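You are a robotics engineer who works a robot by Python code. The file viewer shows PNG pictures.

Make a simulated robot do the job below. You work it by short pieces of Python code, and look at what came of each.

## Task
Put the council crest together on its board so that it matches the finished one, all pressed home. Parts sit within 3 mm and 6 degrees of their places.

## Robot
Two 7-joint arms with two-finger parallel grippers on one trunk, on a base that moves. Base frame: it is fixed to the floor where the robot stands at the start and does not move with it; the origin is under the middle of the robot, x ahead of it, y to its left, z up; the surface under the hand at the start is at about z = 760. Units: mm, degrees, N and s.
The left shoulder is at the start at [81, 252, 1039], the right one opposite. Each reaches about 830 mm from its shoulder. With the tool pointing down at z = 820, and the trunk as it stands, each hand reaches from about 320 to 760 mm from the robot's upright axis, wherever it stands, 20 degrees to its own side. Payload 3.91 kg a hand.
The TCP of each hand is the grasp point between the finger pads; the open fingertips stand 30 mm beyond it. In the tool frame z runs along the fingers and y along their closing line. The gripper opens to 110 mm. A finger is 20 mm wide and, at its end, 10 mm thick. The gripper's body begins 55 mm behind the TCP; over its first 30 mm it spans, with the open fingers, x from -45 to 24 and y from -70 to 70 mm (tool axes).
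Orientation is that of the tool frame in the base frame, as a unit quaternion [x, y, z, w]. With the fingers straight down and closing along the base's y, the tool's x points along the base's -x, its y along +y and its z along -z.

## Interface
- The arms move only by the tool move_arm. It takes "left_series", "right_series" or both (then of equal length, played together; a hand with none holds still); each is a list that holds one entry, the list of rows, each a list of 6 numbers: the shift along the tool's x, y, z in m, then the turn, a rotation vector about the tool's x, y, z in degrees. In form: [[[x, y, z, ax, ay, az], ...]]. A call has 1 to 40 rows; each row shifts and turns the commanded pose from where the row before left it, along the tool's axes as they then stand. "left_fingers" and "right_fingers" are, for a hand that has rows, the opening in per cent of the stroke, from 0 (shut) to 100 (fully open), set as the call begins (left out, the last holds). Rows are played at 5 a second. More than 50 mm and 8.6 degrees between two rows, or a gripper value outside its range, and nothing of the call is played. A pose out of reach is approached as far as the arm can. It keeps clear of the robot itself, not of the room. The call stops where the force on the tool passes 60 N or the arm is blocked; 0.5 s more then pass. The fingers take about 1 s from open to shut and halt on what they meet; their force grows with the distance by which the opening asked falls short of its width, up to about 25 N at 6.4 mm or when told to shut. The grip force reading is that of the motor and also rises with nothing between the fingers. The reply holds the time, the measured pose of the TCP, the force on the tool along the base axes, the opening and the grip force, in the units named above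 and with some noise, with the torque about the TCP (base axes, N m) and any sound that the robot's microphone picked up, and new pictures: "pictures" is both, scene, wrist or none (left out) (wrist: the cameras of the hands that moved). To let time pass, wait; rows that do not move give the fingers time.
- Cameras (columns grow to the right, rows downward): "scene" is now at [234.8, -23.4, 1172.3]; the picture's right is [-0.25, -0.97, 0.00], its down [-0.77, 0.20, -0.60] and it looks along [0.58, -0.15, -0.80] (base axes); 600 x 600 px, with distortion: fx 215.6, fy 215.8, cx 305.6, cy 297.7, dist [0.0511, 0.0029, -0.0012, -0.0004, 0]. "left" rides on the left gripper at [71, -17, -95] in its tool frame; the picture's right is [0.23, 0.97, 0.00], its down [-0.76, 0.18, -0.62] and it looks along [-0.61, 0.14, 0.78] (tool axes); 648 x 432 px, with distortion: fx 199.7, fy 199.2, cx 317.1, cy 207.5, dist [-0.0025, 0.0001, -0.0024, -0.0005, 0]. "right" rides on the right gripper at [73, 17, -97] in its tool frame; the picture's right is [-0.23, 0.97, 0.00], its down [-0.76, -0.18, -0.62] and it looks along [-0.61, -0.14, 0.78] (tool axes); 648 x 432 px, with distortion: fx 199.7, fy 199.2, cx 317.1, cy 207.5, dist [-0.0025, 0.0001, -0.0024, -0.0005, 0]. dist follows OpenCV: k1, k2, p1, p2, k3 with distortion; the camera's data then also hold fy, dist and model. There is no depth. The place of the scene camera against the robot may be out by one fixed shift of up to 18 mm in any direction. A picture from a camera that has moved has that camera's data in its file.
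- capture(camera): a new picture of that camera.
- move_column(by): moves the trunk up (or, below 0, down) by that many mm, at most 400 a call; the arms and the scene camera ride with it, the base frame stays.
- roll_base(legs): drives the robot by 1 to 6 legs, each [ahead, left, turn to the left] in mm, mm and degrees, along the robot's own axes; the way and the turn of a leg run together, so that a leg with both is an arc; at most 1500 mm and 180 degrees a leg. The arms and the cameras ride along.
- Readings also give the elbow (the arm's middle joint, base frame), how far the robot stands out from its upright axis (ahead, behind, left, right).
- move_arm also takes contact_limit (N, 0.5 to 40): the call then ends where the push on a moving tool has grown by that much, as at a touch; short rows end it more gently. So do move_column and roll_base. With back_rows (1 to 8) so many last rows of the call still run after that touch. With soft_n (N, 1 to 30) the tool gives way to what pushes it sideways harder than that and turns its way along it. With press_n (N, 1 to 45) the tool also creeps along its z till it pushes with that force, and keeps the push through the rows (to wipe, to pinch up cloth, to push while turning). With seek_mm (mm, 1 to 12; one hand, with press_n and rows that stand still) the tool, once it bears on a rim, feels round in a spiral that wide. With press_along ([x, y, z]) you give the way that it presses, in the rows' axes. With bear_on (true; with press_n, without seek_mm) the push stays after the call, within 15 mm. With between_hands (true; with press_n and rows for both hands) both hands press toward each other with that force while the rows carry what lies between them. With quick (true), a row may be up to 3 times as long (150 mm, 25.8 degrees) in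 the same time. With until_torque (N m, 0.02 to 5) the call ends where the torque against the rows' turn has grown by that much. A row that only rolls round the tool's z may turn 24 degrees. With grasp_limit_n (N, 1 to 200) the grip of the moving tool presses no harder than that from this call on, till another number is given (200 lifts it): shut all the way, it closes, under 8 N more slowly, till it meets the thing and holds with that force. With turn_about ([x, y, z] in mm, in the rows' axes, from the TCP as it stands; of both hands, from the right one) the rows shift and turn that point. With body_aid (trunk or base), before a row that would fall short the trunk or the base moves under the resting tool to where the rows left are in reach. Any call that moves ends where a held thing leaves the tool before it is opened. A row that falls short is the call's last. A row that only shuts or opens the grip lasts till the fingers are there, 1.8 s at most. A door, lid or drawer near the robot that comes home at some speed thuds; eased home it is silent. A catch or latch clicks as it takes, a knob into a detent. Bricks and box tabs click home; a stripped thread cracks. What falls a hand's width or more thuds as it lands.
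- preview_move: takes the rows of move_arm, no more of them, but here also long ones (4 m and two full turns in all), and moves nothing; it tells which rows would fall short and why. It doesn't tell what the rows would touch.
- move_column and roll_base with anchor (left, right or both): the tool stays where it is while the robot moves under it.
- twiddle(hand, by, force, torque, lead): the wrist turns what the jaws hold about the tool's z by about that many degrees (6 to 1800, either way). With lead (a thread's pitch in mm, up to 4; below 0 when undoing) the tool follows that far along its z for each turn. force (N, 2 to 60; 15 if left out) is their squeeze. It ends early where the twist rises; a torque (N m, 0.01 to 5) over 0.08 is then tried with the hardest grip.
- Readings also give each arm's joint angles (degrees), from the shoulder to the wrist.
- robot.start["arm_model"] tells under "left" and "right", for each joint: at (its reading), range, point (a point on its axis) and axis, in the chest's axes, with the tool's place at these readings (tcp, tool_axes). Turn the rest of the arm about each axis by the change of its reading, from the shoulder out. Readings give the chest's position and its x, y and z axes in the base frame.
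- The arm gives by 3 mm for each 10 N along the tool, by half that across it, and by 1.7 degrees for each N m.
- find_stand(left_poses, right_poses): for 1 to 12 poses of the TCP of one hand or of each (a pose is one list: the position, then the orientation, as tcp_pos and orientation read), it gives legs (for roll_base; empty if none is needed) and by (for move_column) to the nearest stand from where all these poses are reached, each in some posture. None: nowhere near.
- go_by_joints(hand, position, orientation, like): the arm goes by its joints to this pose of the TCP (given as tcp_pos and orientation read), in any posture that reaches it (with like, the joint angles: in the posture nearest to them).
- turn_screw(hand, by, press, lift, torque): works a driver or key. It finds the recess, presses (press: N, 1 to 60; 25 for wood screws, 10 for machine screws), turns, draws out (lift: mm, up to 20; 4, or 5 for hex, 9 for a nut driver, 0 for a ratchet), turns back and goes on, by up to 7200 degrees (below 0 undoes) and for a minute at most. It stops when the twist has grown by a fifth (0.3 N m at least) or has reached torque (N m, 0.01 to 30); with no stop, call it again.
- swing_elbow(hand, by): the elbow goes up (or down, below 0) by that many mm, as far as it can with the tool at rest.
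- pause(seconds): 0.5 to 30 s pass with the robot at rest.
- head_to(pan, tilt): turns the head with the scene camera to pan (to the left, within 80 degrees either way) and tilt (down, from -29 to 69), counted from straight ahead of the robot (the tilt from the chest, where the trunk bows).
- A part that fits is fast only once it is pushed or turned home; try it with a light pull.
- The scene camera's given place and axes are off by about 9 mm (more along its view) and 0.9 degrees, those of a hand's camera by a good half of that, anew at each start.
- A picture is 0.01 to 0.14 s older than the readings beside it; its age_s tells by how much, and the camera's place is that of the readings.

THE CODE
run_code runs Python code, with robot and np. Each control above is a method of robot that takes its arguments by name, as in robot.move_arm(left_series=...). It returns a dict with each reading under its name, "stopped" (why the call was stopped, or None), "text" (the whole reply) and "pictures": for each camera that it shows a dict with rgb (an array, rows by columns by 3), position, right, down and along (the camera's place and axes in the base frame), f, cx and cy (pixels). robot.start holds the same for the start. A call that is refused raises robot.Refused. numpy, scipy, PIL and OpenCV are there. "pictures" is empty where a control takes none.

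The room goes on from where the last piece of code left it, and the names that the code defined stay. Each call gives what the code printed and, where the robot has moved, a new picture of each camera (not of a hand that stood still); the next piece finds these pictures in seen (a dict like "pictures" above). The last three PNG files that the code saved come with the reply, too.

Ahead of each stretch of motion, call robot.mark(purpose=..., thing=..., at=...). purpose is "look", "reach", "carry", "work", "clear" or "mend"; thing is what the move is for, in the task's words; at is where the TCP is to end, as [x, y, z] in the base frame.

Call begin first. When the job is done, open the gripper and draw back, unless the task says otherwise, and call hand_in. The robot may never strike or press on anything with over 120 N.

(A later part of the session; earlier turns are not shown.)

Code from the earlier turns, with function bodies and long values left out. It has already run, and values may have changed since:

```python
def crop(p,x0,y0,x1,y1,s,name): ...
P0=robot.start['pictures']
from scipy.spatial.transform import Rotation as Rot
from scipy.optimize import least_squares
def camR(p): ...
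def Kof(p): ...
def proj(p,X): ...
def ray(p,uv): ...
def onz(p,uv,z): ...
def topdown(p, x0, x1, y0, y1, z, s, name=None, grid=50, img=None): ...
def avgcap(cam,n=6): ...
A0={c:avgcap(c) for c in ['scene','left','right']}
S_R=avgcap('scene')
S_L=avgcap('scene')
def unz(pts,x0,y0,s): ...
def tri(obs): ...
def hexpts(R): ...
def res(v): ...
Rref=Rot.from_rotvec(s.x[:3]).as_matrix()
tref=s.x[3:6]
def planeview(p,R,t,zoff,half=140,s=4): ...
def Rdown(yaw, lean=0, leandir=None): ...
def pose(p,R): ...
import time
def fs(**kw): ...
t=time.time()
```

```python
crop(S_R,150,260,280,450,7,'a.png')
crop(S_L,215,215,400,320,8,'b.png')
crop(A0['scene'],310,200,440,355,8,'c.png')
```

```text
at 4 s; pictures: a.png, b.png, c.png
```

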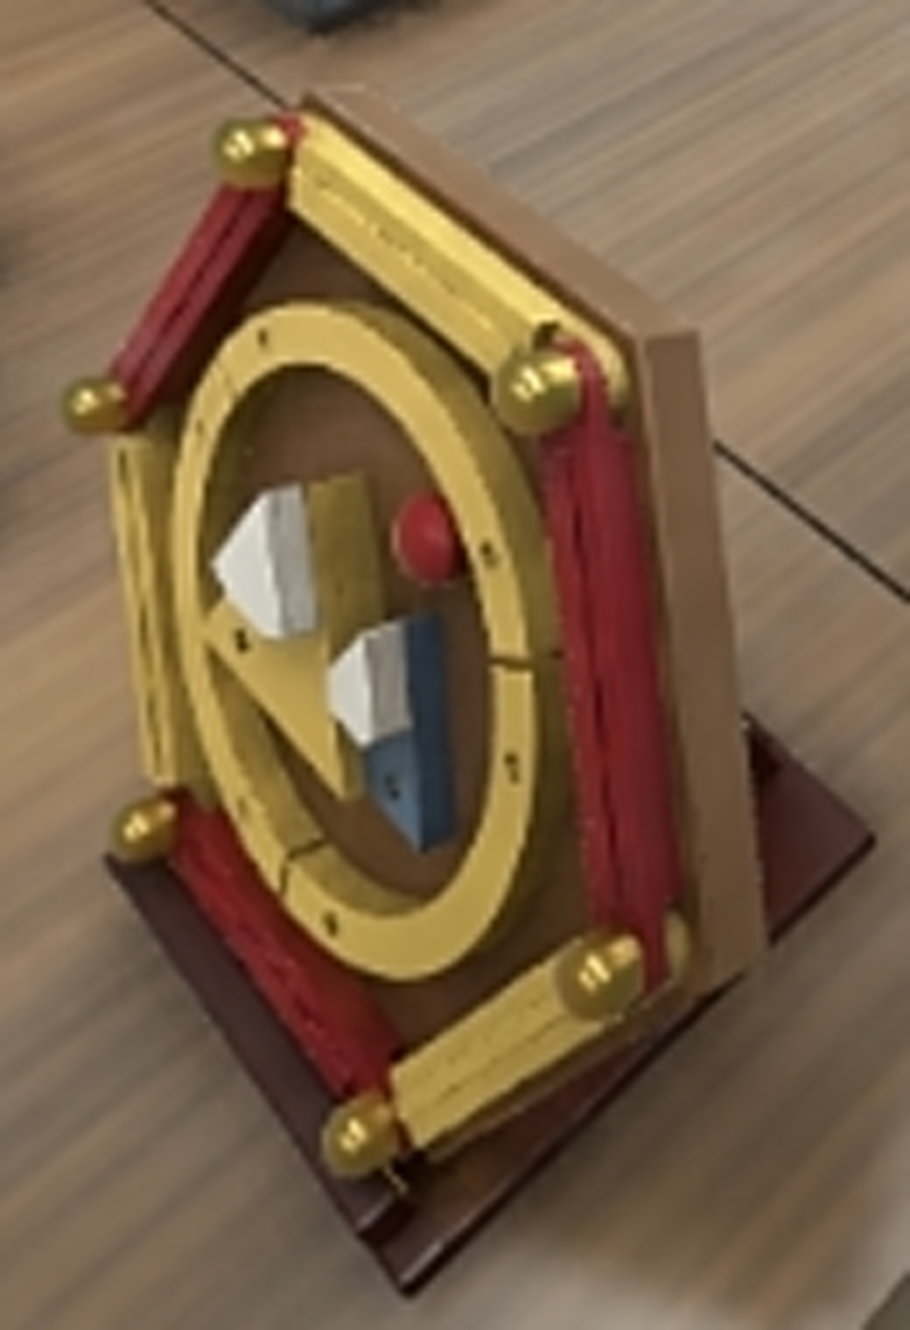

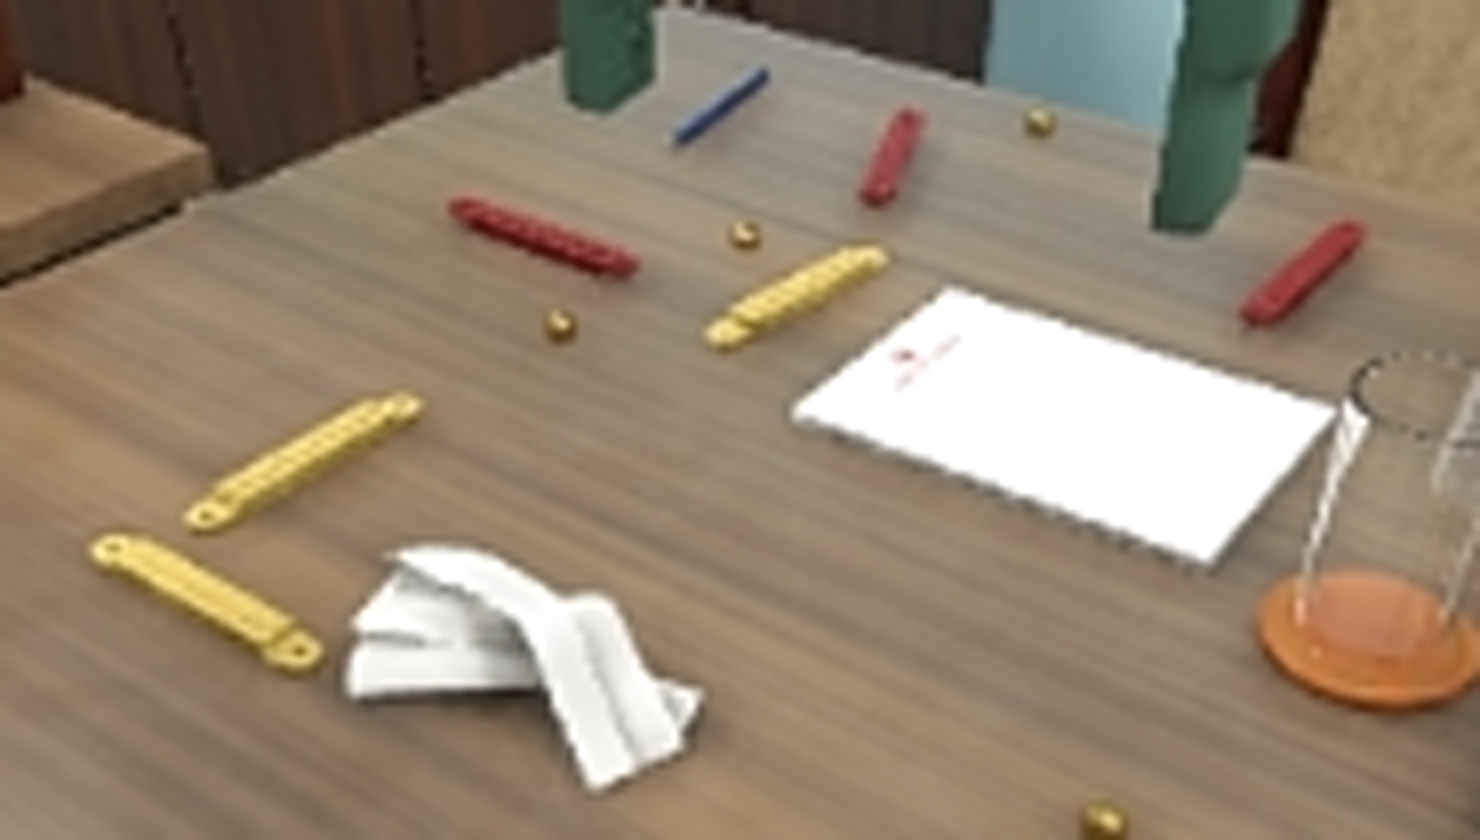

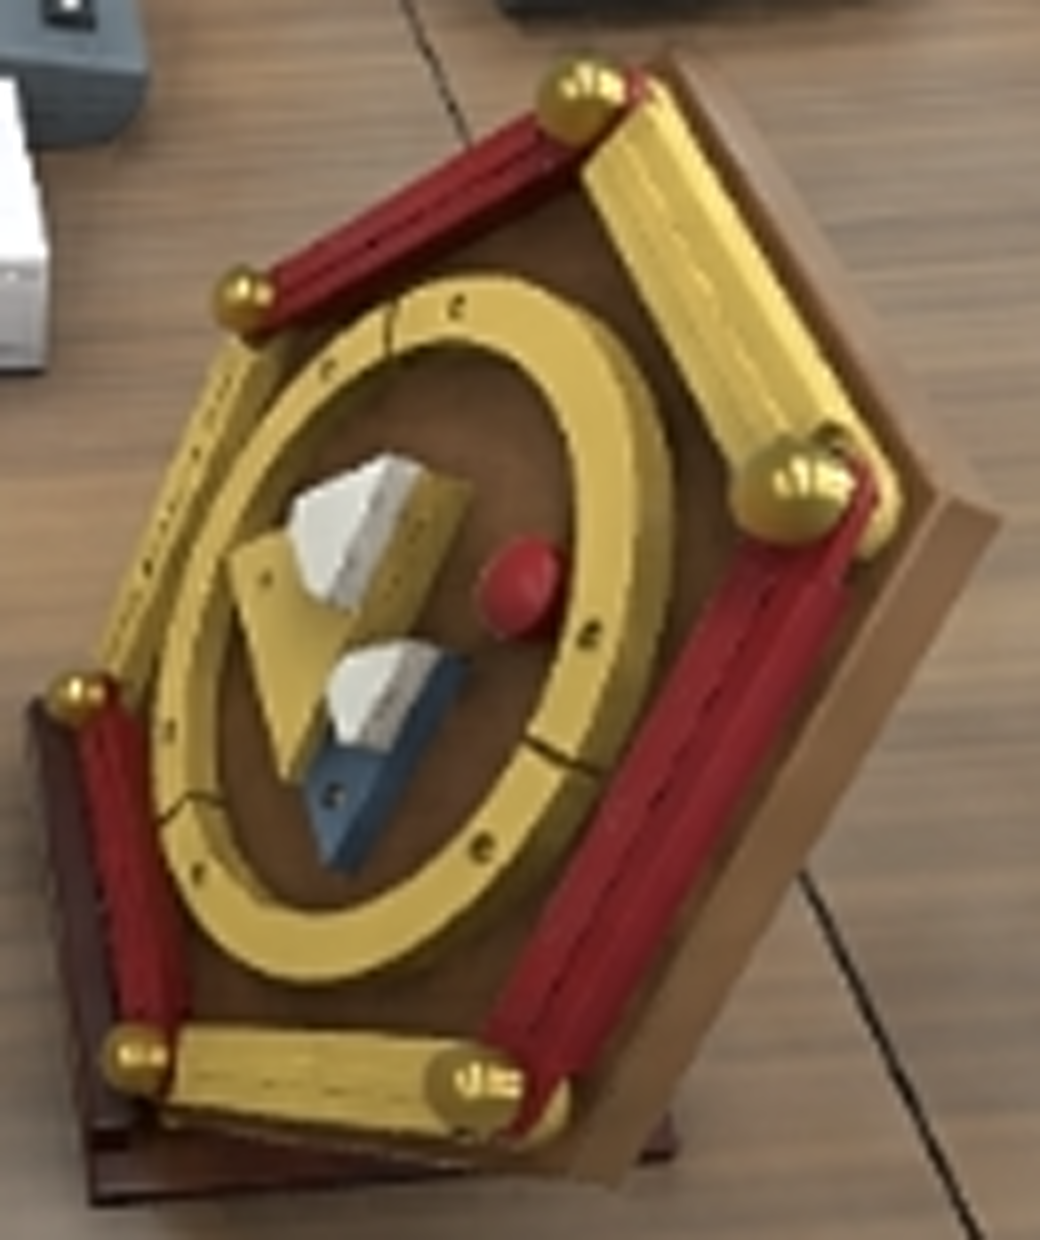

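```python
OB={
's0':(A0['scene'],(310,200,8),{'h131':(457,306),'h48':(589,636),'h11':(482,848),'h-71':(198,874),'h-108':(169,729),'h168':(328,369),'gh':(265,579),'bh':(332,796),'gLL':(226,552),'gLR':(285,783),'bLR':(330,868),'bLRb':(352,880),
 'B120':(583,100),'B60':(790,488),'B0':(475,1085),'B-60':(137,1060),'B-120':(76,698),'B180':(243,298),'c60':(942,490),'d60':(1003,518),'d0':(622,1188),'c0':(570,1175),
 'so30':(573,765),'si30':(525,738),'sob30':(602,773),'so-90':(160,822),'si-90':(188,797),'sib-90':(226,803),'so150':(396,299),'si150':(389,358),'gAb':(476,483),'bAb':(472,661)}),
'sL':(S_L,(440,355,6),{'h168':(823,265),'h-108':(367,453),'h-71':(359,630),'gh':(612,417),'bh':(653,724),'gLL':(553,346),'gLR':(572,648),'bLR':(610,796),'bLRb':(650,835),'so-90':(316,536),'si-90':(382,541),'sib-90':(418,577),'B180':(688,115),'B-120':(240,332),'B-60':(186,750)}),
'l':(A0['left'],(0,0,8),{'h168':(91,419),'h-108':(765,193),'gh':(338,139),'gLL':(482,322),'so-90':(820,47),'si-90':(712,18),'B-120':(1025,478),'B180':(380,750)}),
'sR':(S_R,(150,260,7),{'h131':(263,340),'h48':(488,552),'h11':(512,769),'h-71':(330,923),'h168':(199,428),'h-108':(243,805),'gh':(242,640),'bh':(392,787),'gLR':(340,798),'bLR':(424,853),'B120':(249,151),'B60':(537,390),'B0':(598,973),'B-60':(358,1140),'B-120':(143,829),'B180':(93,405),'c60':(642,337),'d60':(696,331),'so30':(530,666),'si30':(492,660),'sob30':(560,655),'so-90':(281,897),'si-90':(289,855),'sib-90':(332,843),'gAb':(367,473),'bAb':(438,613)})}
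names=dict(Rr=72.5,da=41.5,hr=10,hb=19,Rc=128,tb=15,Ro=80.5,Ri=64.5,ghu=-31,ghv=-18,hg=16,bhu=33,bhv=-18,hbl=10,gLLu=-50,gLRu=25,gv=-28,bLRu=50,bv=-28,gAu=-12,gAv=35,bAu=25,bAv=20)
def pol(r,a,z): return [r*np.cos(np.radians(a)),r*np.sin(np.radians(a)),z]
def refmodel(q):
    M={}
    for n,a in [('h131',90+q['da']),('h48',90-q['da']),('h11',-30+q['da']),('h-71',-30-q['da']),('h-108',210+q['da']),('h168',210-q['da'])]: M[n]=pol(q['Rr'],a,q['hr'])
    for a in [120,60,0,-60,-120,180]: M['B%d'%a]=pol(115,a,q['hb']);M['c%d'%a]=pol(q['Rc'],a,0);M['d%d'%a]=pol(q['Rc'],a,-q['tb'])
    for a in [30,-90,150]: M['so%d'%a]=pol(q['Ro'],a,q['hr']);M['si%d'%a]=pol(q['Ri'],a,q['hr']);M['sob%d'%a]=pol(q['Ro'],a,0);M['sib%d'%a]=pol(q['Ri'],a,0)
    M['gh']=[q['ghu'],q['ghv'],q['hg']];M['bh']=[q['bhu'],q['bhv'],q['hbl']]
    M['gLL']=[q['gLLu'],q['gv'],q['hg']];M['gLR']=[q['gLRu'],q['gv'],q['hg']];M['bLR']=[q['bLRu'],q['bv'],q['hbl']];M['bLRb']=[q['bLRu'],q['bv'],0]
    M['gAb']=[q['gAu'],q['gAv'],0];M['bAb']=[q['bAu'],q['bAv'],0]
    return M
def pert(p,v):
    q=dict(p); R=camR(p); R2=Rot.from_rotvec(np.radians(v[:3])).as_matrix()@R
    q['right'],q['down'],q['along']=R2; q['position']=p['position']+R.T@np.asarray(v[3:6]); return q
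ks=list(names)
def res(v):
    q=dict(zip(ks,v[18:])); M=refmodel(q); R=Rot.from_rotvec(v[:3]).as_matrix(); out=[]
    for k,(p,c,o) in OB.items():
        pp=pert(p,v[12:18] if k=='l' else v[6:12])
        X=np.array([M[n] for n in o])@R.T+v[3:6]
        w=np.array([.4 if n[0]=='B' else 1 for n in o])[:,None]
        out.append(((proj(pp,X)-unz(list(o.values()),*c))*w).ravel()/.3)
    out.append(v[6:18]/np.array([.5]*3+[5]*3+[.3]*3+[3]*3))
    return np.concatenate(out)
s=least_squares(res,np.r_[Rot.from_matrix(Rref).as_rotvec(),tref-Rref[:,2]*19,np.zeros(12),list(names.values())],loss='soft_l1')
sd=np.sqrt(np.diag(np.linalg.inv(s.jac.T@s.jac)))
print(np.sqrt(np.mean(s.fun**2)),s.x[:18].round(2)); print({k:(round(a,1),round(b,1)) for k,a,b in zip(ks,s.x[18:],sd[18:])})
REF=s.x.copy()
```

```text
1.1768818135539523 [ 1.3000e-01  1.5400e+00  2.5600e+00  4.6382e+02 -1.8038e+02  8.8955e+02
 -4.9000e-01 -5.0000e-02 -2.0000e-01 -1.1100e+00 -2.4900e+00 -8.4900e+00
 -1.0000e-01  1.0000e-01 -3.0000e-02  3.0000e-02 -1.3000e+00 -2.1350e+01]
{'Rr': (np.float64(72.6), np.float64(0.3)), 'da': (np.float64(42.0), np.float64(0.1)), 'hr': (np.float64(9.8), np.float64(0.3)), 'hb': (np.float64(14.6), np.float64(0.5)), 'Rc': (np.float64(130.8), np.float64(0.5)), 'tb': (np.float64(14.7), np.float64(0.6)), 'Ro': (np.float64(79.4), np.float64(0.4)), 'Ri': (np.float64(65.9), np.float64(0.3)), 'ghu': (np.float64(-28.0), np.float64(0.4)), 'ghv': (np.float64(-17.8), np.float64(0.3)), 'hg': (np.float64(14.8), np.float64(0.5)), 'bhu': (np.float64(32.3), np.float64(0.5)), 'bhv': (np.float64(-20.7), np.float64(0.4)), 'hbl': (np.float64(7.8), np.float64(0.3)), 'gLLu': (np.float64(-47.8), np.float64(0.4)), 'gLRu': (np.float64(25.0), np.float64(0.5)), 'gv': (np.float64(-27.4), np.float64(0.4)), 'bLRu':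 (np.float64(47.1), np.float64(0.4)), 'bv': (np.float64(-28.0), np.float64(0.3)), 'gAu': (np.float64(-14.1), np.float64(0.9)), 'gAv': (np.float64(35.5), np.float64(0.7)), 'bAu': (np.float64(23.2), np.float64(0.7)), 'bAv': (np.float64(19.4), np.float64(0.6))}
at 4 s; pictures: none, as the robot has not moved
```

```python
AM=robot.start['arm_model']
ST=robot.start
def fk_chest(hand,q):
    m=AM[hand]; R=np.eye(3); t=np.zeros(3); pts=[]
    for i in range(7):
        a=np.array(m['axis'][i]);a=a/np.linalg.norm(a);p=np.array(m['point'][i])
        pts.append(R@p+t)
        Ri=Rot.from_rotvec(a*np.radians(q[i]-m['at'][i])).as_matrix()
        t=t+R@(p-Ri@p); R=R@Ri
    return R@np.array(m['tcp'])+t, R@np.array(m['tool_axes']).T, np.array(pts)
def chest_of(st): return np.array(st['chest position']),np.array(st['chest axes']).T
def fk(hand,q,ch):
    p,R,pts=fk_chest(hand,q); return ch[1]@p+ch[0], ch[1]@R, pts@ch[1].T+ch[0]
print(fk('left',ST['left_joint angles'],chest_of(ST)))
def chest_at(x,y,h,loc=(61.8,1049.7,33.6)):
    Rz=Rot.from_euler('z',h,degrees=True).as_matrix()
    return np.array([x,y,0])+Rz@np.array([loc[0],0,loc[1]]), Rz@Rot.from_euler('y',loc[2],degrees=True).as_matrix()
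def ik(hand,p,R,ch,q0):
    rg=np.array(AM[hand]['range']); Rm=R.as_matrix()
    def f(q):
        pp,RR,_=fk(hand,q,ch)
        return np.r_[pp-p,Rot.from_matrix(RR@Rm.T).as_rotvec()*300,(q-q0)*0.003]
    s=least_squares(f,np.clip(q0,rg[:,0]+.1,rg[:,1]-.1),bounds=(rg[:,0],rg[:,1]))
    return s.x,np.linalg.norm(s.fun[:6])
BC=np.array([532.,111.]); BH=-10.
def b2w(u,v,z=0): 
    a=np.radians(BH); return np.array([BC[0]+v*np.cos(a)+u*np.sin(a),BC[1]+v*np.sin(a)-u*np.cos(a),z])
def bp(r,a,z): return b2w(r*np.cos(np.radians(a)),r*np.sin(np.radians(a)),z)
gp=[pose(bp(99.6,90,808),Rdown(-100)),pose(bp(99.6,210,808),Rdown(20)),pose(bp(99.6,330,808),Rdown(-40))]
gp2=[pose(bp(99.6,90,808),Rdown(80))]+gp[1:]
g1=pose([648,503,793],Rdown(81));g1b=pose([648,503,793],Rdown(-99));g2=pose([745,533,793],Rdown(-7));g3=pose([985,405,793],Rdown(-13))
print(fs(left_poses=gp+[g1b,g2]));print(fs(left_poses=gp2+[g1,g2]));print(fs(left_poses=gp+[g1b,g2,g3]));print(fs(left_poses=gp2+[g1,g2,g3]))
r3=pose([978,562,793],Rdown(82));r3b=pose([978,562,793],Rdown(-98))
print(fs(left_poses=gp+[g1b,g2,g3,r3b]));print(fs(left_poses=gp2+[g1,g2,g3,r3]))
print(fs(left_poses=gp2+[g1,g2,g3,r3,pose(bp(99.6,270,808),Rdown(80))]))
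print(fs(left_poses=gp+[g1b,g2,g3,r3b,pose(bp(99.6,270,808),Rdown(-100))]))
```

```text
(array([ 532.54964264,  176.80329876, 1090.03342935]), array([[-1.00002848e+00, -6.80419530e-04,  3.97111892e-04],
       [-6.96904905e-04,  9.99999599e-01,  6.35274842e-04],
       [-3.97544601e-04,  5.90364555e-04, -1.00002852e+00]]), array([[  79.256     ,  182.1       , 1038.628     ],
       [  79.256     ,  252.1       , 1038.628     ],
       [ 160.87029784,  302.44512151, 1066.25604624],
       [ 362.92864584,  394.95815024, 1142.53996925],
       [ 432.78783514,  337.41529693, 1191.24892715],
       [ 532.49847211,  176.70156011, 1280.10435679],
       [ 532.56584856,  176.73105692, 1225.07734711]]))
([[150.0, 150.0, 0.0]], -100.0)
([[150.0, 150.0, 0.0]], -100.0)
([[300.0, 225.0, 0.0], [0.0, 0.0, -15.0]], 100.0)
([[300.0, 225.0, 0.0], [0.0, 0.0, -15.0]], 100.0)
([[300.0, 225.0, 0.0], [0.0, 0.0, -15.0]], 100.0)
([[300.0, 225.0, 0.0], [0.0, 0.0, -15.0]], 100.0)
([[225.0, 300.0, 0.0], [0.0, 0.0, -30.0]], 100.0)
([[300.0, 225.0, 0.0], [0.0, 0.0, -15.0]], 100.0)
at 4 s; pictures: scene
```

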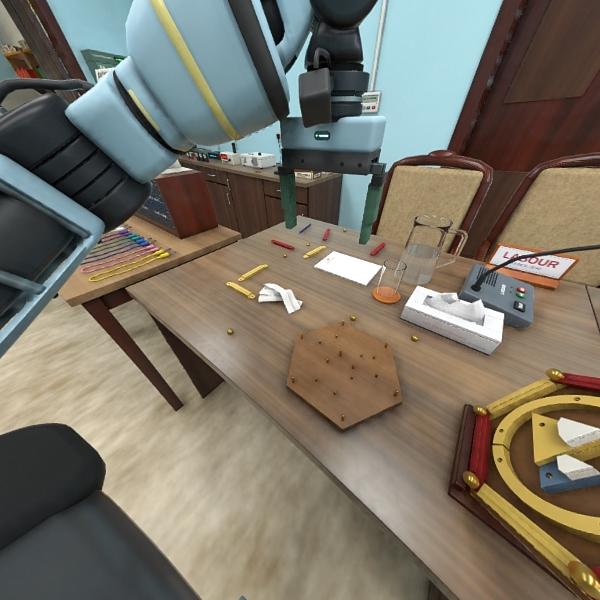

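```python
def lpose(x,y,zc,yaw,lean,ld=None):
    R=Rdown(yaw,lean,ld); return pose(np.array([x,y,zc])-R.as_matrix()[:,2]*25,R)
for ln in [10,15,20,25,30]:
    a=[lpose(1165,430,768,12,ln),lpose(1130,175,768,-9,ln)]
    b=[lpose(*bp(99.6,30,0)[:2],783,20,ln),lpose(*bp(99.6,150,0)[:2],783,-40,ln)]
    print(ln,fs(left_poses=a),fs(left_poses=a+b))
for ln in [25,30,35,40]:
    a=[lpose(1248,368,768,0,ln)]
    print(ln,fs(left_poses=a),fs(left_poses=a+[lpose(*bp(115,120,0)[:2],790,-20,ln)]))
print(fs(left_poses=gp+[g1b,g2,g3,r3b,pose(bp(99.6,270,808),Rdown(-100)),pose([1030,460,793],Rdown(0))]))
```

```text
10 ([[300.0, 300.0, 0.0], [0.0, 0.0, -60.0]], 100.0) (None, None)
15 ([[300.0, 300.0, 0.0], [0.0, 0.0, -60.0]], 100.0) ([[300.0, 375.0, 0.0], [0.0, 0.0, -60.0]], 100.0)
20 ([[300.0, 300.0, 0.0], [0.0, 0.0, -60.0]], 100.0) ([[300.0, 375.0, 0.0], [0.0, 0.0, -60.0]], 100.0)
25 ([[300.0, 300.0, 0.0], [0.0, 0.0, -60.0]], 100.0) ([[300.0, 375.0, 0.0], [0.0, 0.0, -60.0]], 100.0)
30 ([[300.0, 300.0, 0.0], [0.0, 0.0, -60.0]], 100.0) ([[300.0, 375.0, 0.0], [0.0, 0.0, -60.0]], 100.0)
25 (None, None) (None, None)
30 (None, None) (None, None)
35 ([[300.0, 300.0, 0.0], [0.0, 0.0, -60.0]], 100.0) (None, None)
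40 ([[300.0, 300.0, 0.0], [0.0, 0.0, -60.0]], 100.0) ([[300.0, 375.0, 0.0], [0.0, 0.0, -60.0]], 100.0)
(None, None)
at 4 s; pictures: scene
```

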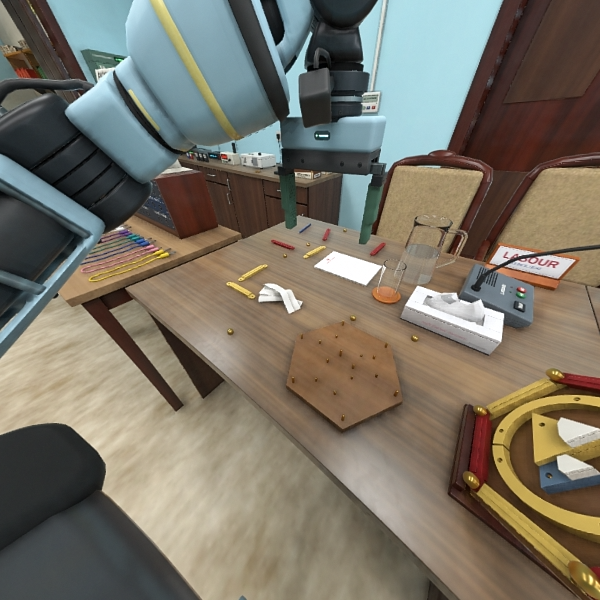

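```python
LOG=[]
def upd(r):
    global ST
    if 'left_tcp_pos' in r: ST=r
    return r
robot.mark(purpose='reach',thing='first gold bar of the crest',at=[648,503,793])
r=upd(robot.move_column(by=100)); print(r['text'])
A1={c:avgcap(c) for c in ['scene','left','right']}
```

```text
time_s: 5.3
left_tcp_pos: [533.8, 176.7, 1187.9]
left_orientation: [0.001, 1.0, -0.001, 0.0]
left_contact_force: [0.2, -0.3, 0.5]
left_moment: [0.0, 0.0, 0.02]
left_opening: 110.2
left_gripper_force: 0.2
left_joint angles: [135.8, 28.5, -76.2, 78.4, 103.0, -115.1, 54.8]
left_elbow: [350.2, 386.4, 1241.0]
right_tcp_pos: [434.3, -309.5, 1179.6]
right_orientation: [0.0, 1.0, 0.0, 0.0]
right_contact_force: [0.2, -0.4, 0.0]
right_moment: [0.0, 0.0, -0.01]
right_opening: 110.1
right_gripper_force: 0.0
right_joint angles: [7.7, 136.4, 35.4, 103.8, 133.7, -86.8, 34.9]
right_elbow: [167.9, -466.7, 1366.7]
trunk travel left (down, up): [-400.0, 114.0]
robot x, y, heading: [0.9, 3.5, -0.3]
stands out: [586.0, 291.0, 461.0, 550.0]
chest position: [46.8, 1.2, 1144.7]
chest axes: [[0.892, 0.0, -0.4521], [0.0, 1.0, 0.0], [0.4521, 0.0, 0.892]]
head pan, tilt: [28.0, 39.9]
at 5 s; pictures: scene, right, left
```

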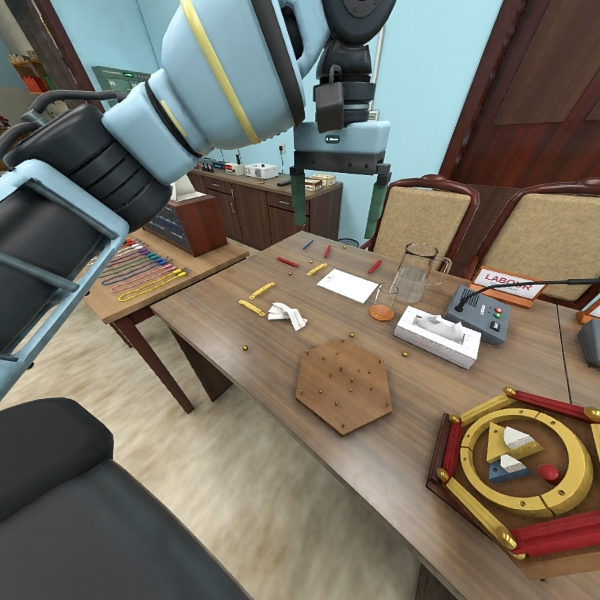

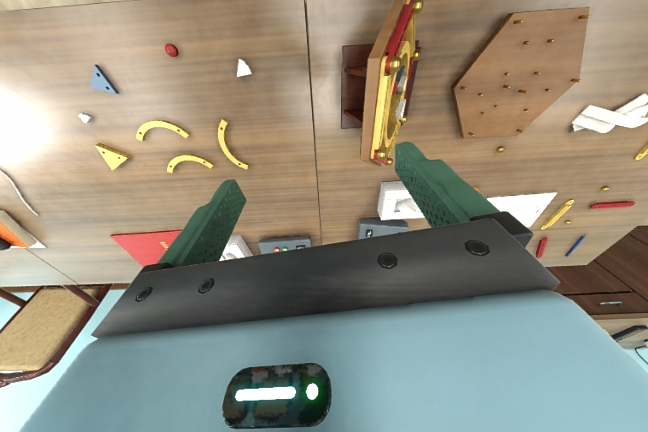

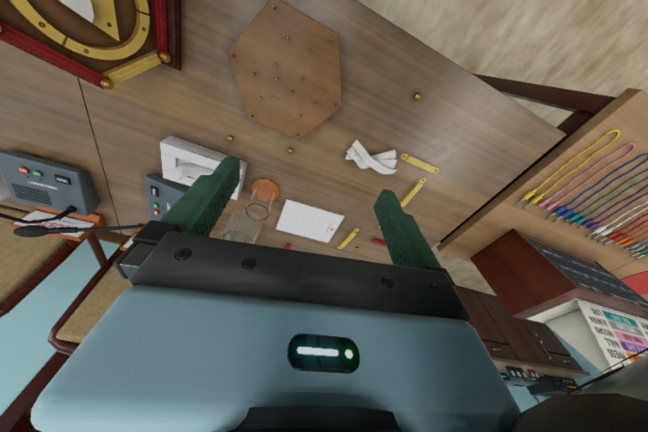

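```python
crop(A1['scene'],470,410,580,520,10,'a.png')
LOC=(45.9,1144.7,26.88)
def chain(hand,stand,wps,q0,loc=LOC,n=4):
    ch=chest_at(*stand,loc); q=np.array(q0,float); p0,R0,_=fk(hand,q,ch); R0=Rot.from_matrix(R0); y0=None
    out=[]
    for nm,p,yaw,lean in wps:
        p=np.array(p,float)
        if y0 is None: y0=stand[2]; l0=0
        for s in np.linspace(0,1,n+1)[1:]:
            q,e=ik(hand,p0+(p-p0)*s,Rdown(y0+(yaw-y0)*s,l0+(lean-l0)*s),ch,q)
        p0=p;y0=yaw;l0=lean
        pts=fk(hand,q,ch)[2]
        print(f'{nm:8s} err {e:5.1f} q',q.round(0),'elbow',pts[3].round(0))
    return q
wps=[('g1',[648,503,793],-99,0),('top',bp(99.6,90,808),-100,0),('g2',[745,533,793],-7,0),('ll',bp(99.6,210,808),20,0)]
for stand in [(150,150,0),(180,220,-15),(150,280,-25)]:
    print(stand); chain('left',stand,wps,ST['left_joint angles'])
wps=[('mid',[750,300,900],-30,0),('g3',[985,405,793],-13,0),('lr',bp(99.6,330,808),-40,0),('r3',[978,562,793],-98,0),('bot',bp(99.6,270,808),-100,0),('r1',[1158,428,793],12,15),('ur',bp(99.6,30,808),20,15),('r2',[1123,176,793],-9,15),('ul',bp(99.6,150,808),-40,15),('fb',[1233,368,787],-5,38)]
for stand in [(300,375,-60),(300,300,-60),(300,330,-50)]:
    print(stand); chain('left',stand,wps,ST['left_joint angles'])
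```

```text
(150, 150, 0)
g1       err   0.0 q [ 99.  58. -92.  97.  78. -74. -59.] elbow [ 404.  669. 1073.]
top      err   0.0 q [100.   2. -92.  78.  74. -84. -23.] elbow [ 533.  384. 1038.]
g2       err   0.0 q [ 96.  45. -81.  67.  79. -79.  15.] elbow [ 455.  616. 1049.]
ll       err   0.0 q [ 86.  24. -85. 120.  62. -96. 113.] elbow [487. 512. 977.]
(180, 220, -15)
g1       err   0.0 q [ 96.  78. -96. 119.  73. -70. -40.] elbow [ 477.  732. 1099.]
top      err   0.0 q [100.  11. -92.  89.  73. -85.  -6.] elbow [ 622.  400. 1036.]
g2       err   0.0 q [ 91.  70. -84.  96.  79. -73.  35.] elbow [ 509.  707. 1078.]
ll       err   0.0 q [ 85.  27. -87. 127.  60. -98. 133.] elbow [593. 497. 971.]
(150, 280, -25)
g1       err   0.0 q [ 96.  83. -97. 121.  73. -68. -32.] elbow [ 511.  750. 1107.]
top      err   0.0 q [101.  15. -92.  83.  75. -83.  -5.] elbow [ 625.  399. 1045.]
g2       err   0.0 q [ 92.  77. -87.  99.  81. -70.  42.] elbow [ 534.  730. 1094.]
ll       err   0.0 q [ 89.  29. -88. 123.  63. -94. 137.] elbow [616. 490. 992.]
(300, 375, -60)
mid      err   3.7 q [ 147.   90. -131.  144.   81.  -83.   84.] elbow [ 853.  587. 1130.]
g3       err   0.0 q [ 143.  102. -137.   99.   81.  -70.   48.] elbow [ 819.  640. 1094.]
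lr       err   0.0 q [ 116.    6. -113.  104.   83.  -68.  120.] elbow [ 723.  161. 1118.]
r3       err   0.0 q [ 121.  119. -118.   97.   84.  -66.  -58.] elbow [ 743.  717. 1110.]
bot      err   0.0 q [ 121.    2. -120.  122.   77.  -62.   82.] elbow [ 704.  149. 1146.]
r1       err   0.0 q [ 121.   81. -130.   61.   96.  -50.   54.] elbow [ 869.  545. 1122.]
ur       err   0.0 q [ 112.   12. -109.   97.   79.  -86.  168.] elbow [ 749.  180. 1096.]
r2       err   0.0 q [ 108.   55. -110.   49.   92.  -56.   49.] elbow [ 877.  391. 1092.]
ul       err   0.0 q [ 102.   39. -111.  141.   47.  -90.  128.] elbow [ 846.  313. 1054.]
fb       err   0.0 q [  98.   73. -109.   51.   74.  -29.   55.] elbow [ 876.  501. 1087.]
(300, 300, -60)
mid      err  33.1 q [ 146.  111. -126.  144.   81.  -94.   66.] elbow [ 789.  596. 1073.]
g3       err   0.0 q [ 147.  116. -132.   99.   75.  -78.   36.] elbow [ 767.  612. 1054.]
lr       err   0.0 q [ 113.   12. -113.  120.   74.  -72.  132.] elbow [ 750.  105. 1102.]
r3       err   0.0 q [ 125.  127. -118.   91.   85.  -69.  -72.] elbow [ 709.  662. 1097.]
bot      err   0.0 q [ 122.    1. -124.  135.   68.  -63.   98.] elbow [ 698.   71. 1148.]
r1       err   0.0 q [ 121.   89. -129.   60.   97.  -49.   45.] elbow [ 853.  512. 1119.]
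ur       err   0.0 q [  92.   22.  -91.  114.   63. -105.  172.] elbow [ 779.  168. 1002.]
r2       err   0.0 q [ 95.  68. -88.  62.  79. -60.  50.] elbow [ 878.  399. 1080.]
ul       err  43.0 q [ 127.   18. -147.  144.   44.  -66.  158.] elbow [ 787.  138. 1169.]
fb       err   0.0 q [ 109.   79. -128.   53.   86.  -21.   48.] elbow [ 871.  460. 1105.]
(300, 330, -50)
mid      err   0.0 q [107.  82. -91. 143.  81. -85.  81.] elbow [ 831.  596. 1123.]
g3       err   0.0 q [ 99.  87. -98.  95.  87. -64.  45.] elbow [ 814.  624. 1118.]
lr       err   0.0 q [ 96.   4. -96. 105.  68. -89. 113.] elbow [ 729.  199. 1016.]
r3       err   0.0 q [ 104.  105. -108.   93.   92.  -59.  -61.] elbow [ 749.  699. 1139.]
bot      err   0.0 q [ 122.   -5. -120.  123.   76.  -62.   81.] elbow [ 703.  155. 1148.]
r1       err   0.0 q [ 118.   68. -130.   54.  103.  -49.   48.] elbow [ 858.  524. 1120.]
ur       err   0.0 q [ 112.    4. -110.   98.   79.  -85.  167.] elbow [ 743.  185. 1099.]
r2       err   0.0 q [ 107.   43. -108.   41.   93.  -57.   43.] elbow [ 857.  376. 1082.]
ul       err   0.0 q [ 102.   34. -112.  142.   46.  -90.  123.] elbow [ 838.  335. 1050.]
fb       err   0.0 q [  98.   61. -104.   42.   78.  -31.   44.] elbow [ 858.  486. 1068.]
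at 5 s; pictures: a.png
```

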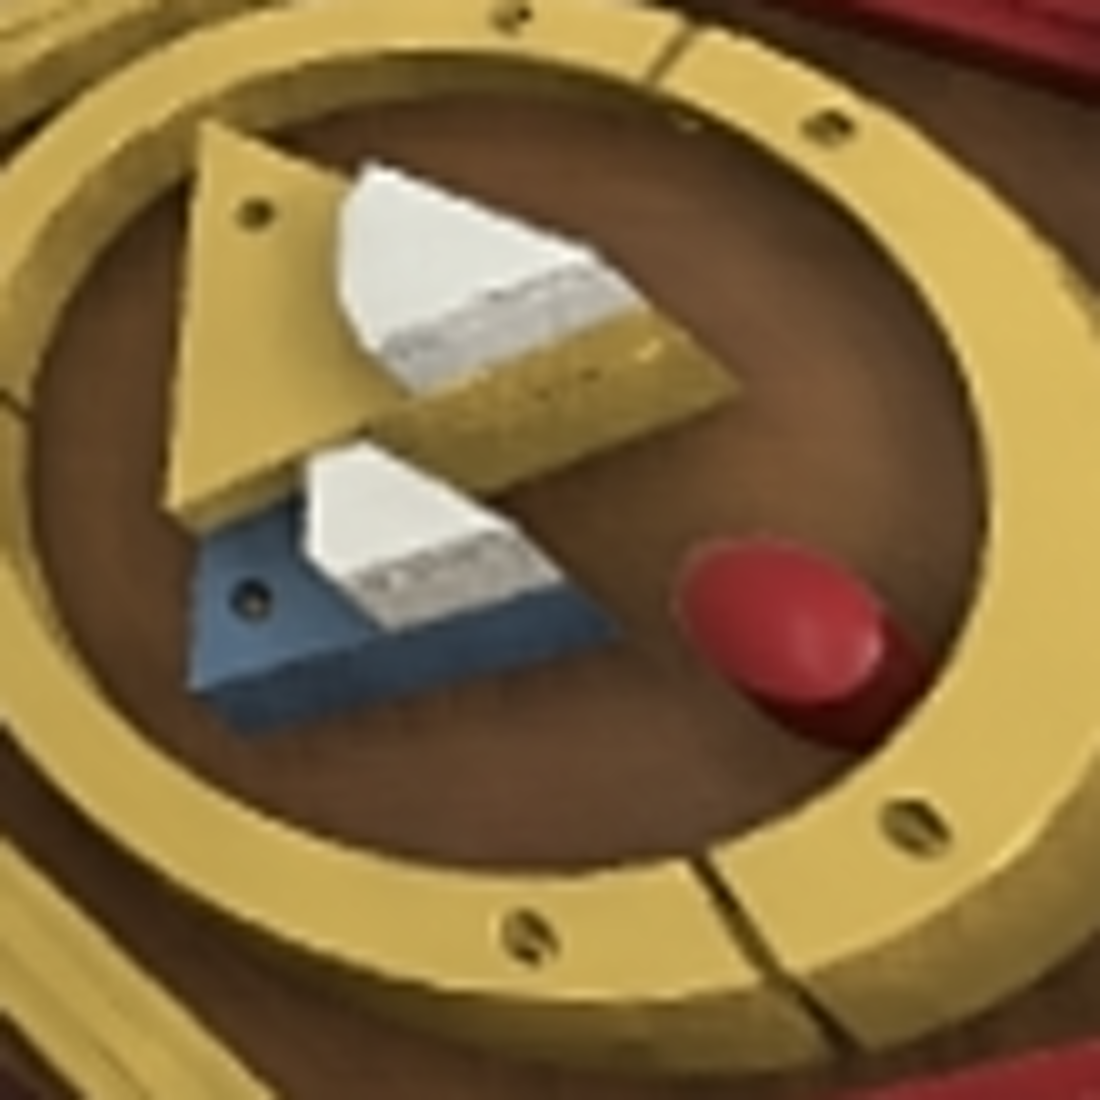

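```python
def leg_to(x,y,h):
    x0,y0,h0=ST['robot x, y, heading']
    d=Rot.from_euler('z',-h0,degrees=True).apply([x-x0,y-y0,0])[:2]; th=np.radians(h-h0)
    if abs(th)>1e-6:
        V=np.array([[np.sin(th),-(1-np.cos(th))],[1-np.cos(th),np.sin(th)]])/th
        d=np.linalg.solve(V,d)
    return [float(d[0]),float(d[1]),float(h-h0)]
def tcp(hand,st=None):
    st=st or ST
    return np.array(st[hand+'_tcp_pos'],float),Rot.from_quat(st[hand+'_orientation'])
def yawof(R):
    m=R.as_matrix(); return np.degrees(np.arctan2(m[1,1],m[0,1]))-90
def brief(r,hand):
    p,R=tcp(hand,r); z=R.as_matrix()[:,2]
    print(f"t={r['time_s']} {hand} p={p} yaw={(yawof(R)+180)%360-180:.2f} z={z.round(3)} F={r[hand+'_contact_force']} M={r[hand+'_moment']} open={r[hand+'_opening']} gf={r[hand+'_gripper_force']} q={r[hand+'_joint angles']} el={r[hand+'_elbow']} base={r['robot x, y, heading']} chest={r['chest position']} stopped={r['stopped']}")
    known=('time_s','left_','right_','trunk travel','robot x','stands out','chest ','head pan')
    for l in r['text'].split('\n'):
        if not l.startswith(known): print('   >>',l)
print('mic',tri([(A0['scene'],(365,111)),(S_R,(124,199)),(A1['left'],(30,231))]),tri([(A0['scene'],(426,119)),(S_R,(191,196))]))
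print('jug top',tri([(A0['scene'],(219,137)),(S_L,(433,221)),(A1['scene'],(421,249))]),'glass top',tri([(A0['scene'],(211,199.5)),(S_L,(394,265)),(A1['scene'],(388,289))]))
print(leg_to(130,170,-10))
r=upd(robot.roll_base(legs=[leg_to(130,170,-10)])); brief(r,'left')
A2={c:avgcap(c) for c in ['scene','left','right']}
```

```text
mic [ 874.88962761 -339.1101119  1003.42386074] [ 771.83285375 -443.52063607 1004.92184458]
jug top [984.60682142  23.10704638 950.37420042] glass top [836.90584833  78.64326582 864.03392068]
[113.76903686688615, 177.6283750024773, -9.7]
t=7.8 left p=[ 683.8  252.  1189.2] yaw=-9.76 z=[ 0.002 -0.002 -1.   ] F=[-0.5, 0.0, 0.4] M=[0.0, 0.02, 0.02] open=110.2 gf=0.1 q=[135.9, 28.5, -76.2, 78.4, 103.0, -115.1, 54.8] el=[538.7, 491.1, 1243.8] base=[129.1, 169.6, -9.6] chest=[172.5, 160.4, 1145.0] stopped=None
at 8 s; pictures: scene, right, left
```

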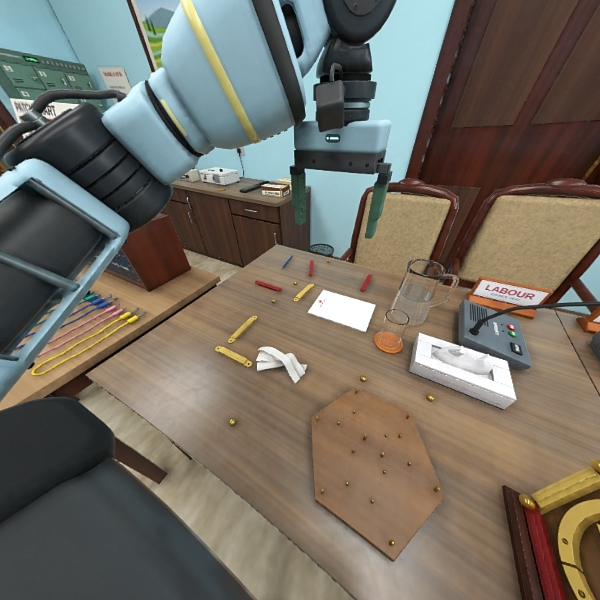

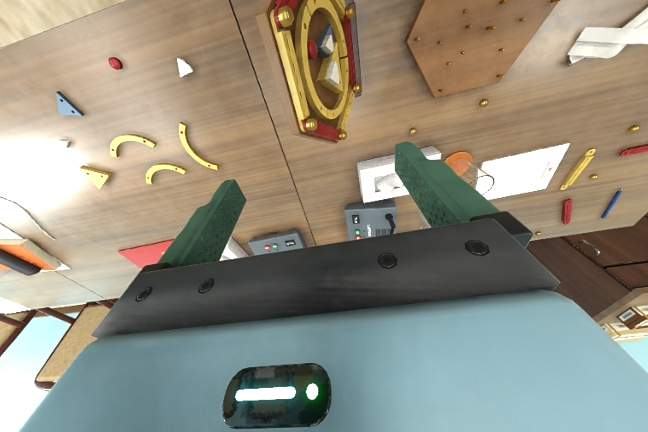

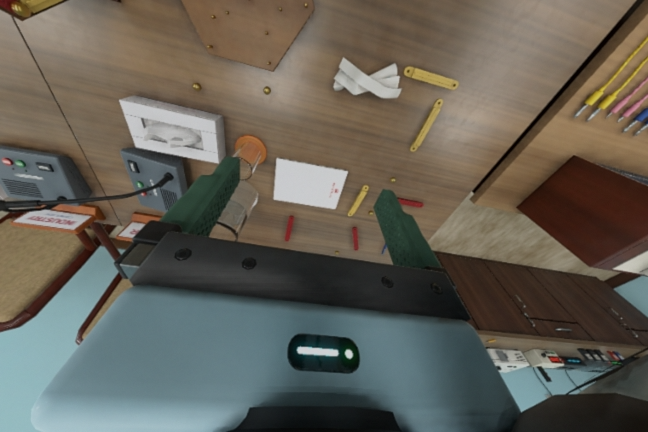

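```python
from scipy.spatial.transform import Slerp
from scipy.interpolate import make_interp_spline
def make_rows(p0,R0,wps,v=42.,w=7.5,blend=25.,ease=True,nmin=2):
    # wps: list of (pos,Rot); corner-rounded polyline, eased timing
    P=[np.array(p0,float)]+[np.array(p,float) for p,_ in wps]; Rs=[R0]+[R for _,R in wps]
    T=[0.]
    for i in range(1,len(P)):
        T.append(T[-1]+max(np.linalg.norm(P[i]-P[i-1])/v,np.degrees((Rs[i-1].inv()*Rs[i]).magnitude())/w,1e-3))
    T=np.array(T); P=np.array(P); sl=Slerp(T,Rot.concatenate(Rs)); L=T[-1]
    def pos(t):
        q=np.array([np.interp(t,T,P[:,k]) for k in range(3)])
        for i in range(1,len(P)-1):
            b=min(blend/v,(T[i]-T[i-1])/2,(T[i+1]-T[i])/2)
            if abs(t-T[i])<b:
                a=np.array([np.interp(T[i]-b,T,P[:,k]) for k in range(3)]);c=np.array([np.interp(T[i]+b,T,P[:,k]) for k in range(3)])
                s=(t-T[i]+b)/(2*b); q=(1-s)**2*a+2*s*(1-s)*P[i]+s*s*c
        return q
    n=max(nmin,int(np.ceil(L+(2 if ease else 0))))
    ws=np.ones(n)
    if ease and n>=3:
        k=np.arange(n); ws=np.minimum(1,np.minimum((k+1)/3.,(n-k)/3.))
    ts=np.cumsum(ws)/ws.sum()*L
    rows=[];p=P[0];R=R0
    for t in ts:
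        q=pos(min(t,L));Q=sl(min(t,L))
        rows.append([float(x) for x in np.r_[R.inv().apply(q-p)/1000,np.degrees((R.inv()*Q).as_rotvec())]]); p=q;R=Q
    return rows
def go(hand,wps,open_mm=None,v=42.,w=7.5,blend=25.,still=0,check=True,nmin=2,ease=True,**kw):
    p0,R0=tcp(hand); rows=make_rows(p0,R0,wps,v,w,blend,ease,nmin)+[[0.]*6]*still
    if check:
        pv=robot.preview_move(**{hand+'_series':[rows]})
        global PV; PV=pv
        if check=='only': print(len(rows),pv['text']); return
    a={hand+'_series':[rows]}
    if open_mm is not None: a[hand+'_fingers']=float(open_mm/110*100)
    r=upd(robot.move_arm(**a,**kw)); brief(r,hand); return r
topdown(A2['left'],580,840,400,620,765,4,'a.png',20)
go('left',[([647,503,900],Rdown(-98.5)),([647,503,850],Rdown(-98.5))],check='only'); print(PV)
```

```text
16 every row is in reach
{'stopped': None, 'text': 'every row is in reach', 'every row is in reach': '', 'pictures': {}}
at 8 s; pictures: scene, a.png
```

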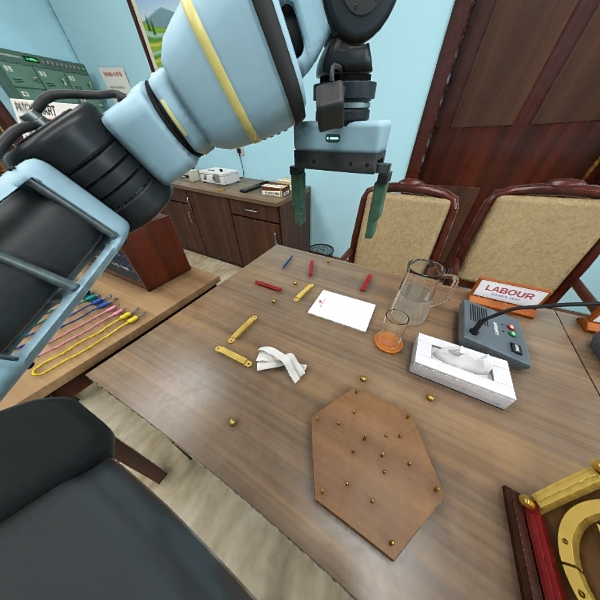

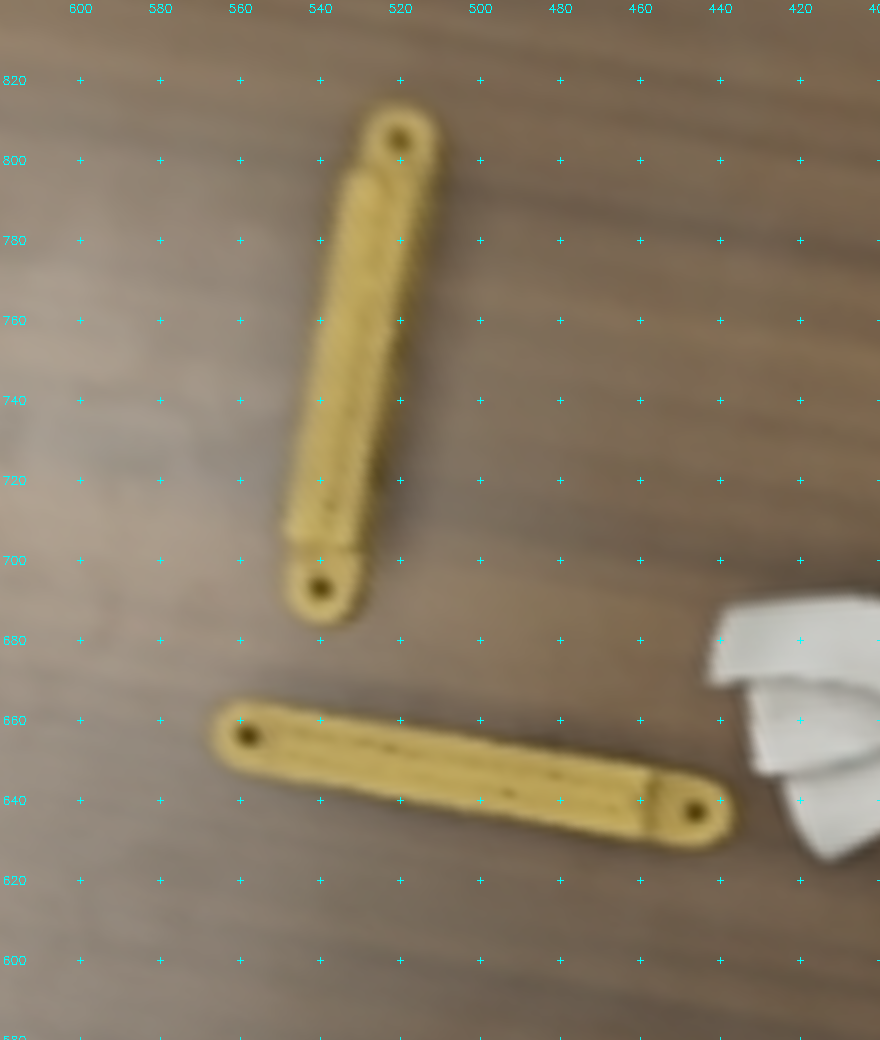

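```python
def go(hand,wps,open_mm=None,v=42.,w=7.5,blend=25.,still=0,check=True,nmin=2,ease=True,**kw):
    global PV
    p0,R0=tcp(hand); rows=make_rows(p0,R0,wps,v,w,blend,ease,nmin)+[[0.]*6]*still
    if check:
        PV=robot.preview_move(**{hand+'_series':[rows]})
        if check=='only': print(len(rows),PV['text']); return
        if not PV['text'].startswith('every row is in reach'): raise RuntimeError(PV['text'])
    a={hand+'_series':[rows]}
    if open_mm is not None: a[hand+'_fingers']=float(open_mm/110*100)
    r=upd(robot.move_arm(**a,**kw)); brief(r,hand); return r
PICS={}
def snap(hand,name,n=6):
    p=avgcap(hand,n); p['tcp'],p['R']=tcp(hand); p['hand']=hand; p['open']=ST[hand+'_opening']; PICS[name]=p; return p
robot.mark(purpose='reach',thing='first gold bar of the crest',at=[646,502,792])
go('left',[([646.5,502,900],Rdown(-99.6)),([646.5,502,850],Rdown(-99.6))],open_mm=40,blend=50)
p=snap('left','g1h'); crop(p,0,0,648,432,2,'a.png'); topdown(p,580,840,400,620,765,4,'b.png',20)
```

```text
t=11.5 left p=[646.4 504.8 849.9] yaw=-99.66 z=[ 0.003 -0.    -1.   ] F=[0.1, -0.7, 0.1] M=[-0.03, -0.01, -0.03] open=39.8 gf=0.1 q=[106.9, 72.2, -95.1, 105.3, 83.0, -76.8, -56.0] el=[410.8, 689.4, 1111.0] base=[129.3, 169.8, -9.6] chest=[173.2, 160.1, 1146.6] stopped=None
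   >> left joints allow a turn about the tool's z of: [110.0, -220.0]
at 11 s; pictures: scene, left, a.png, b.png
```

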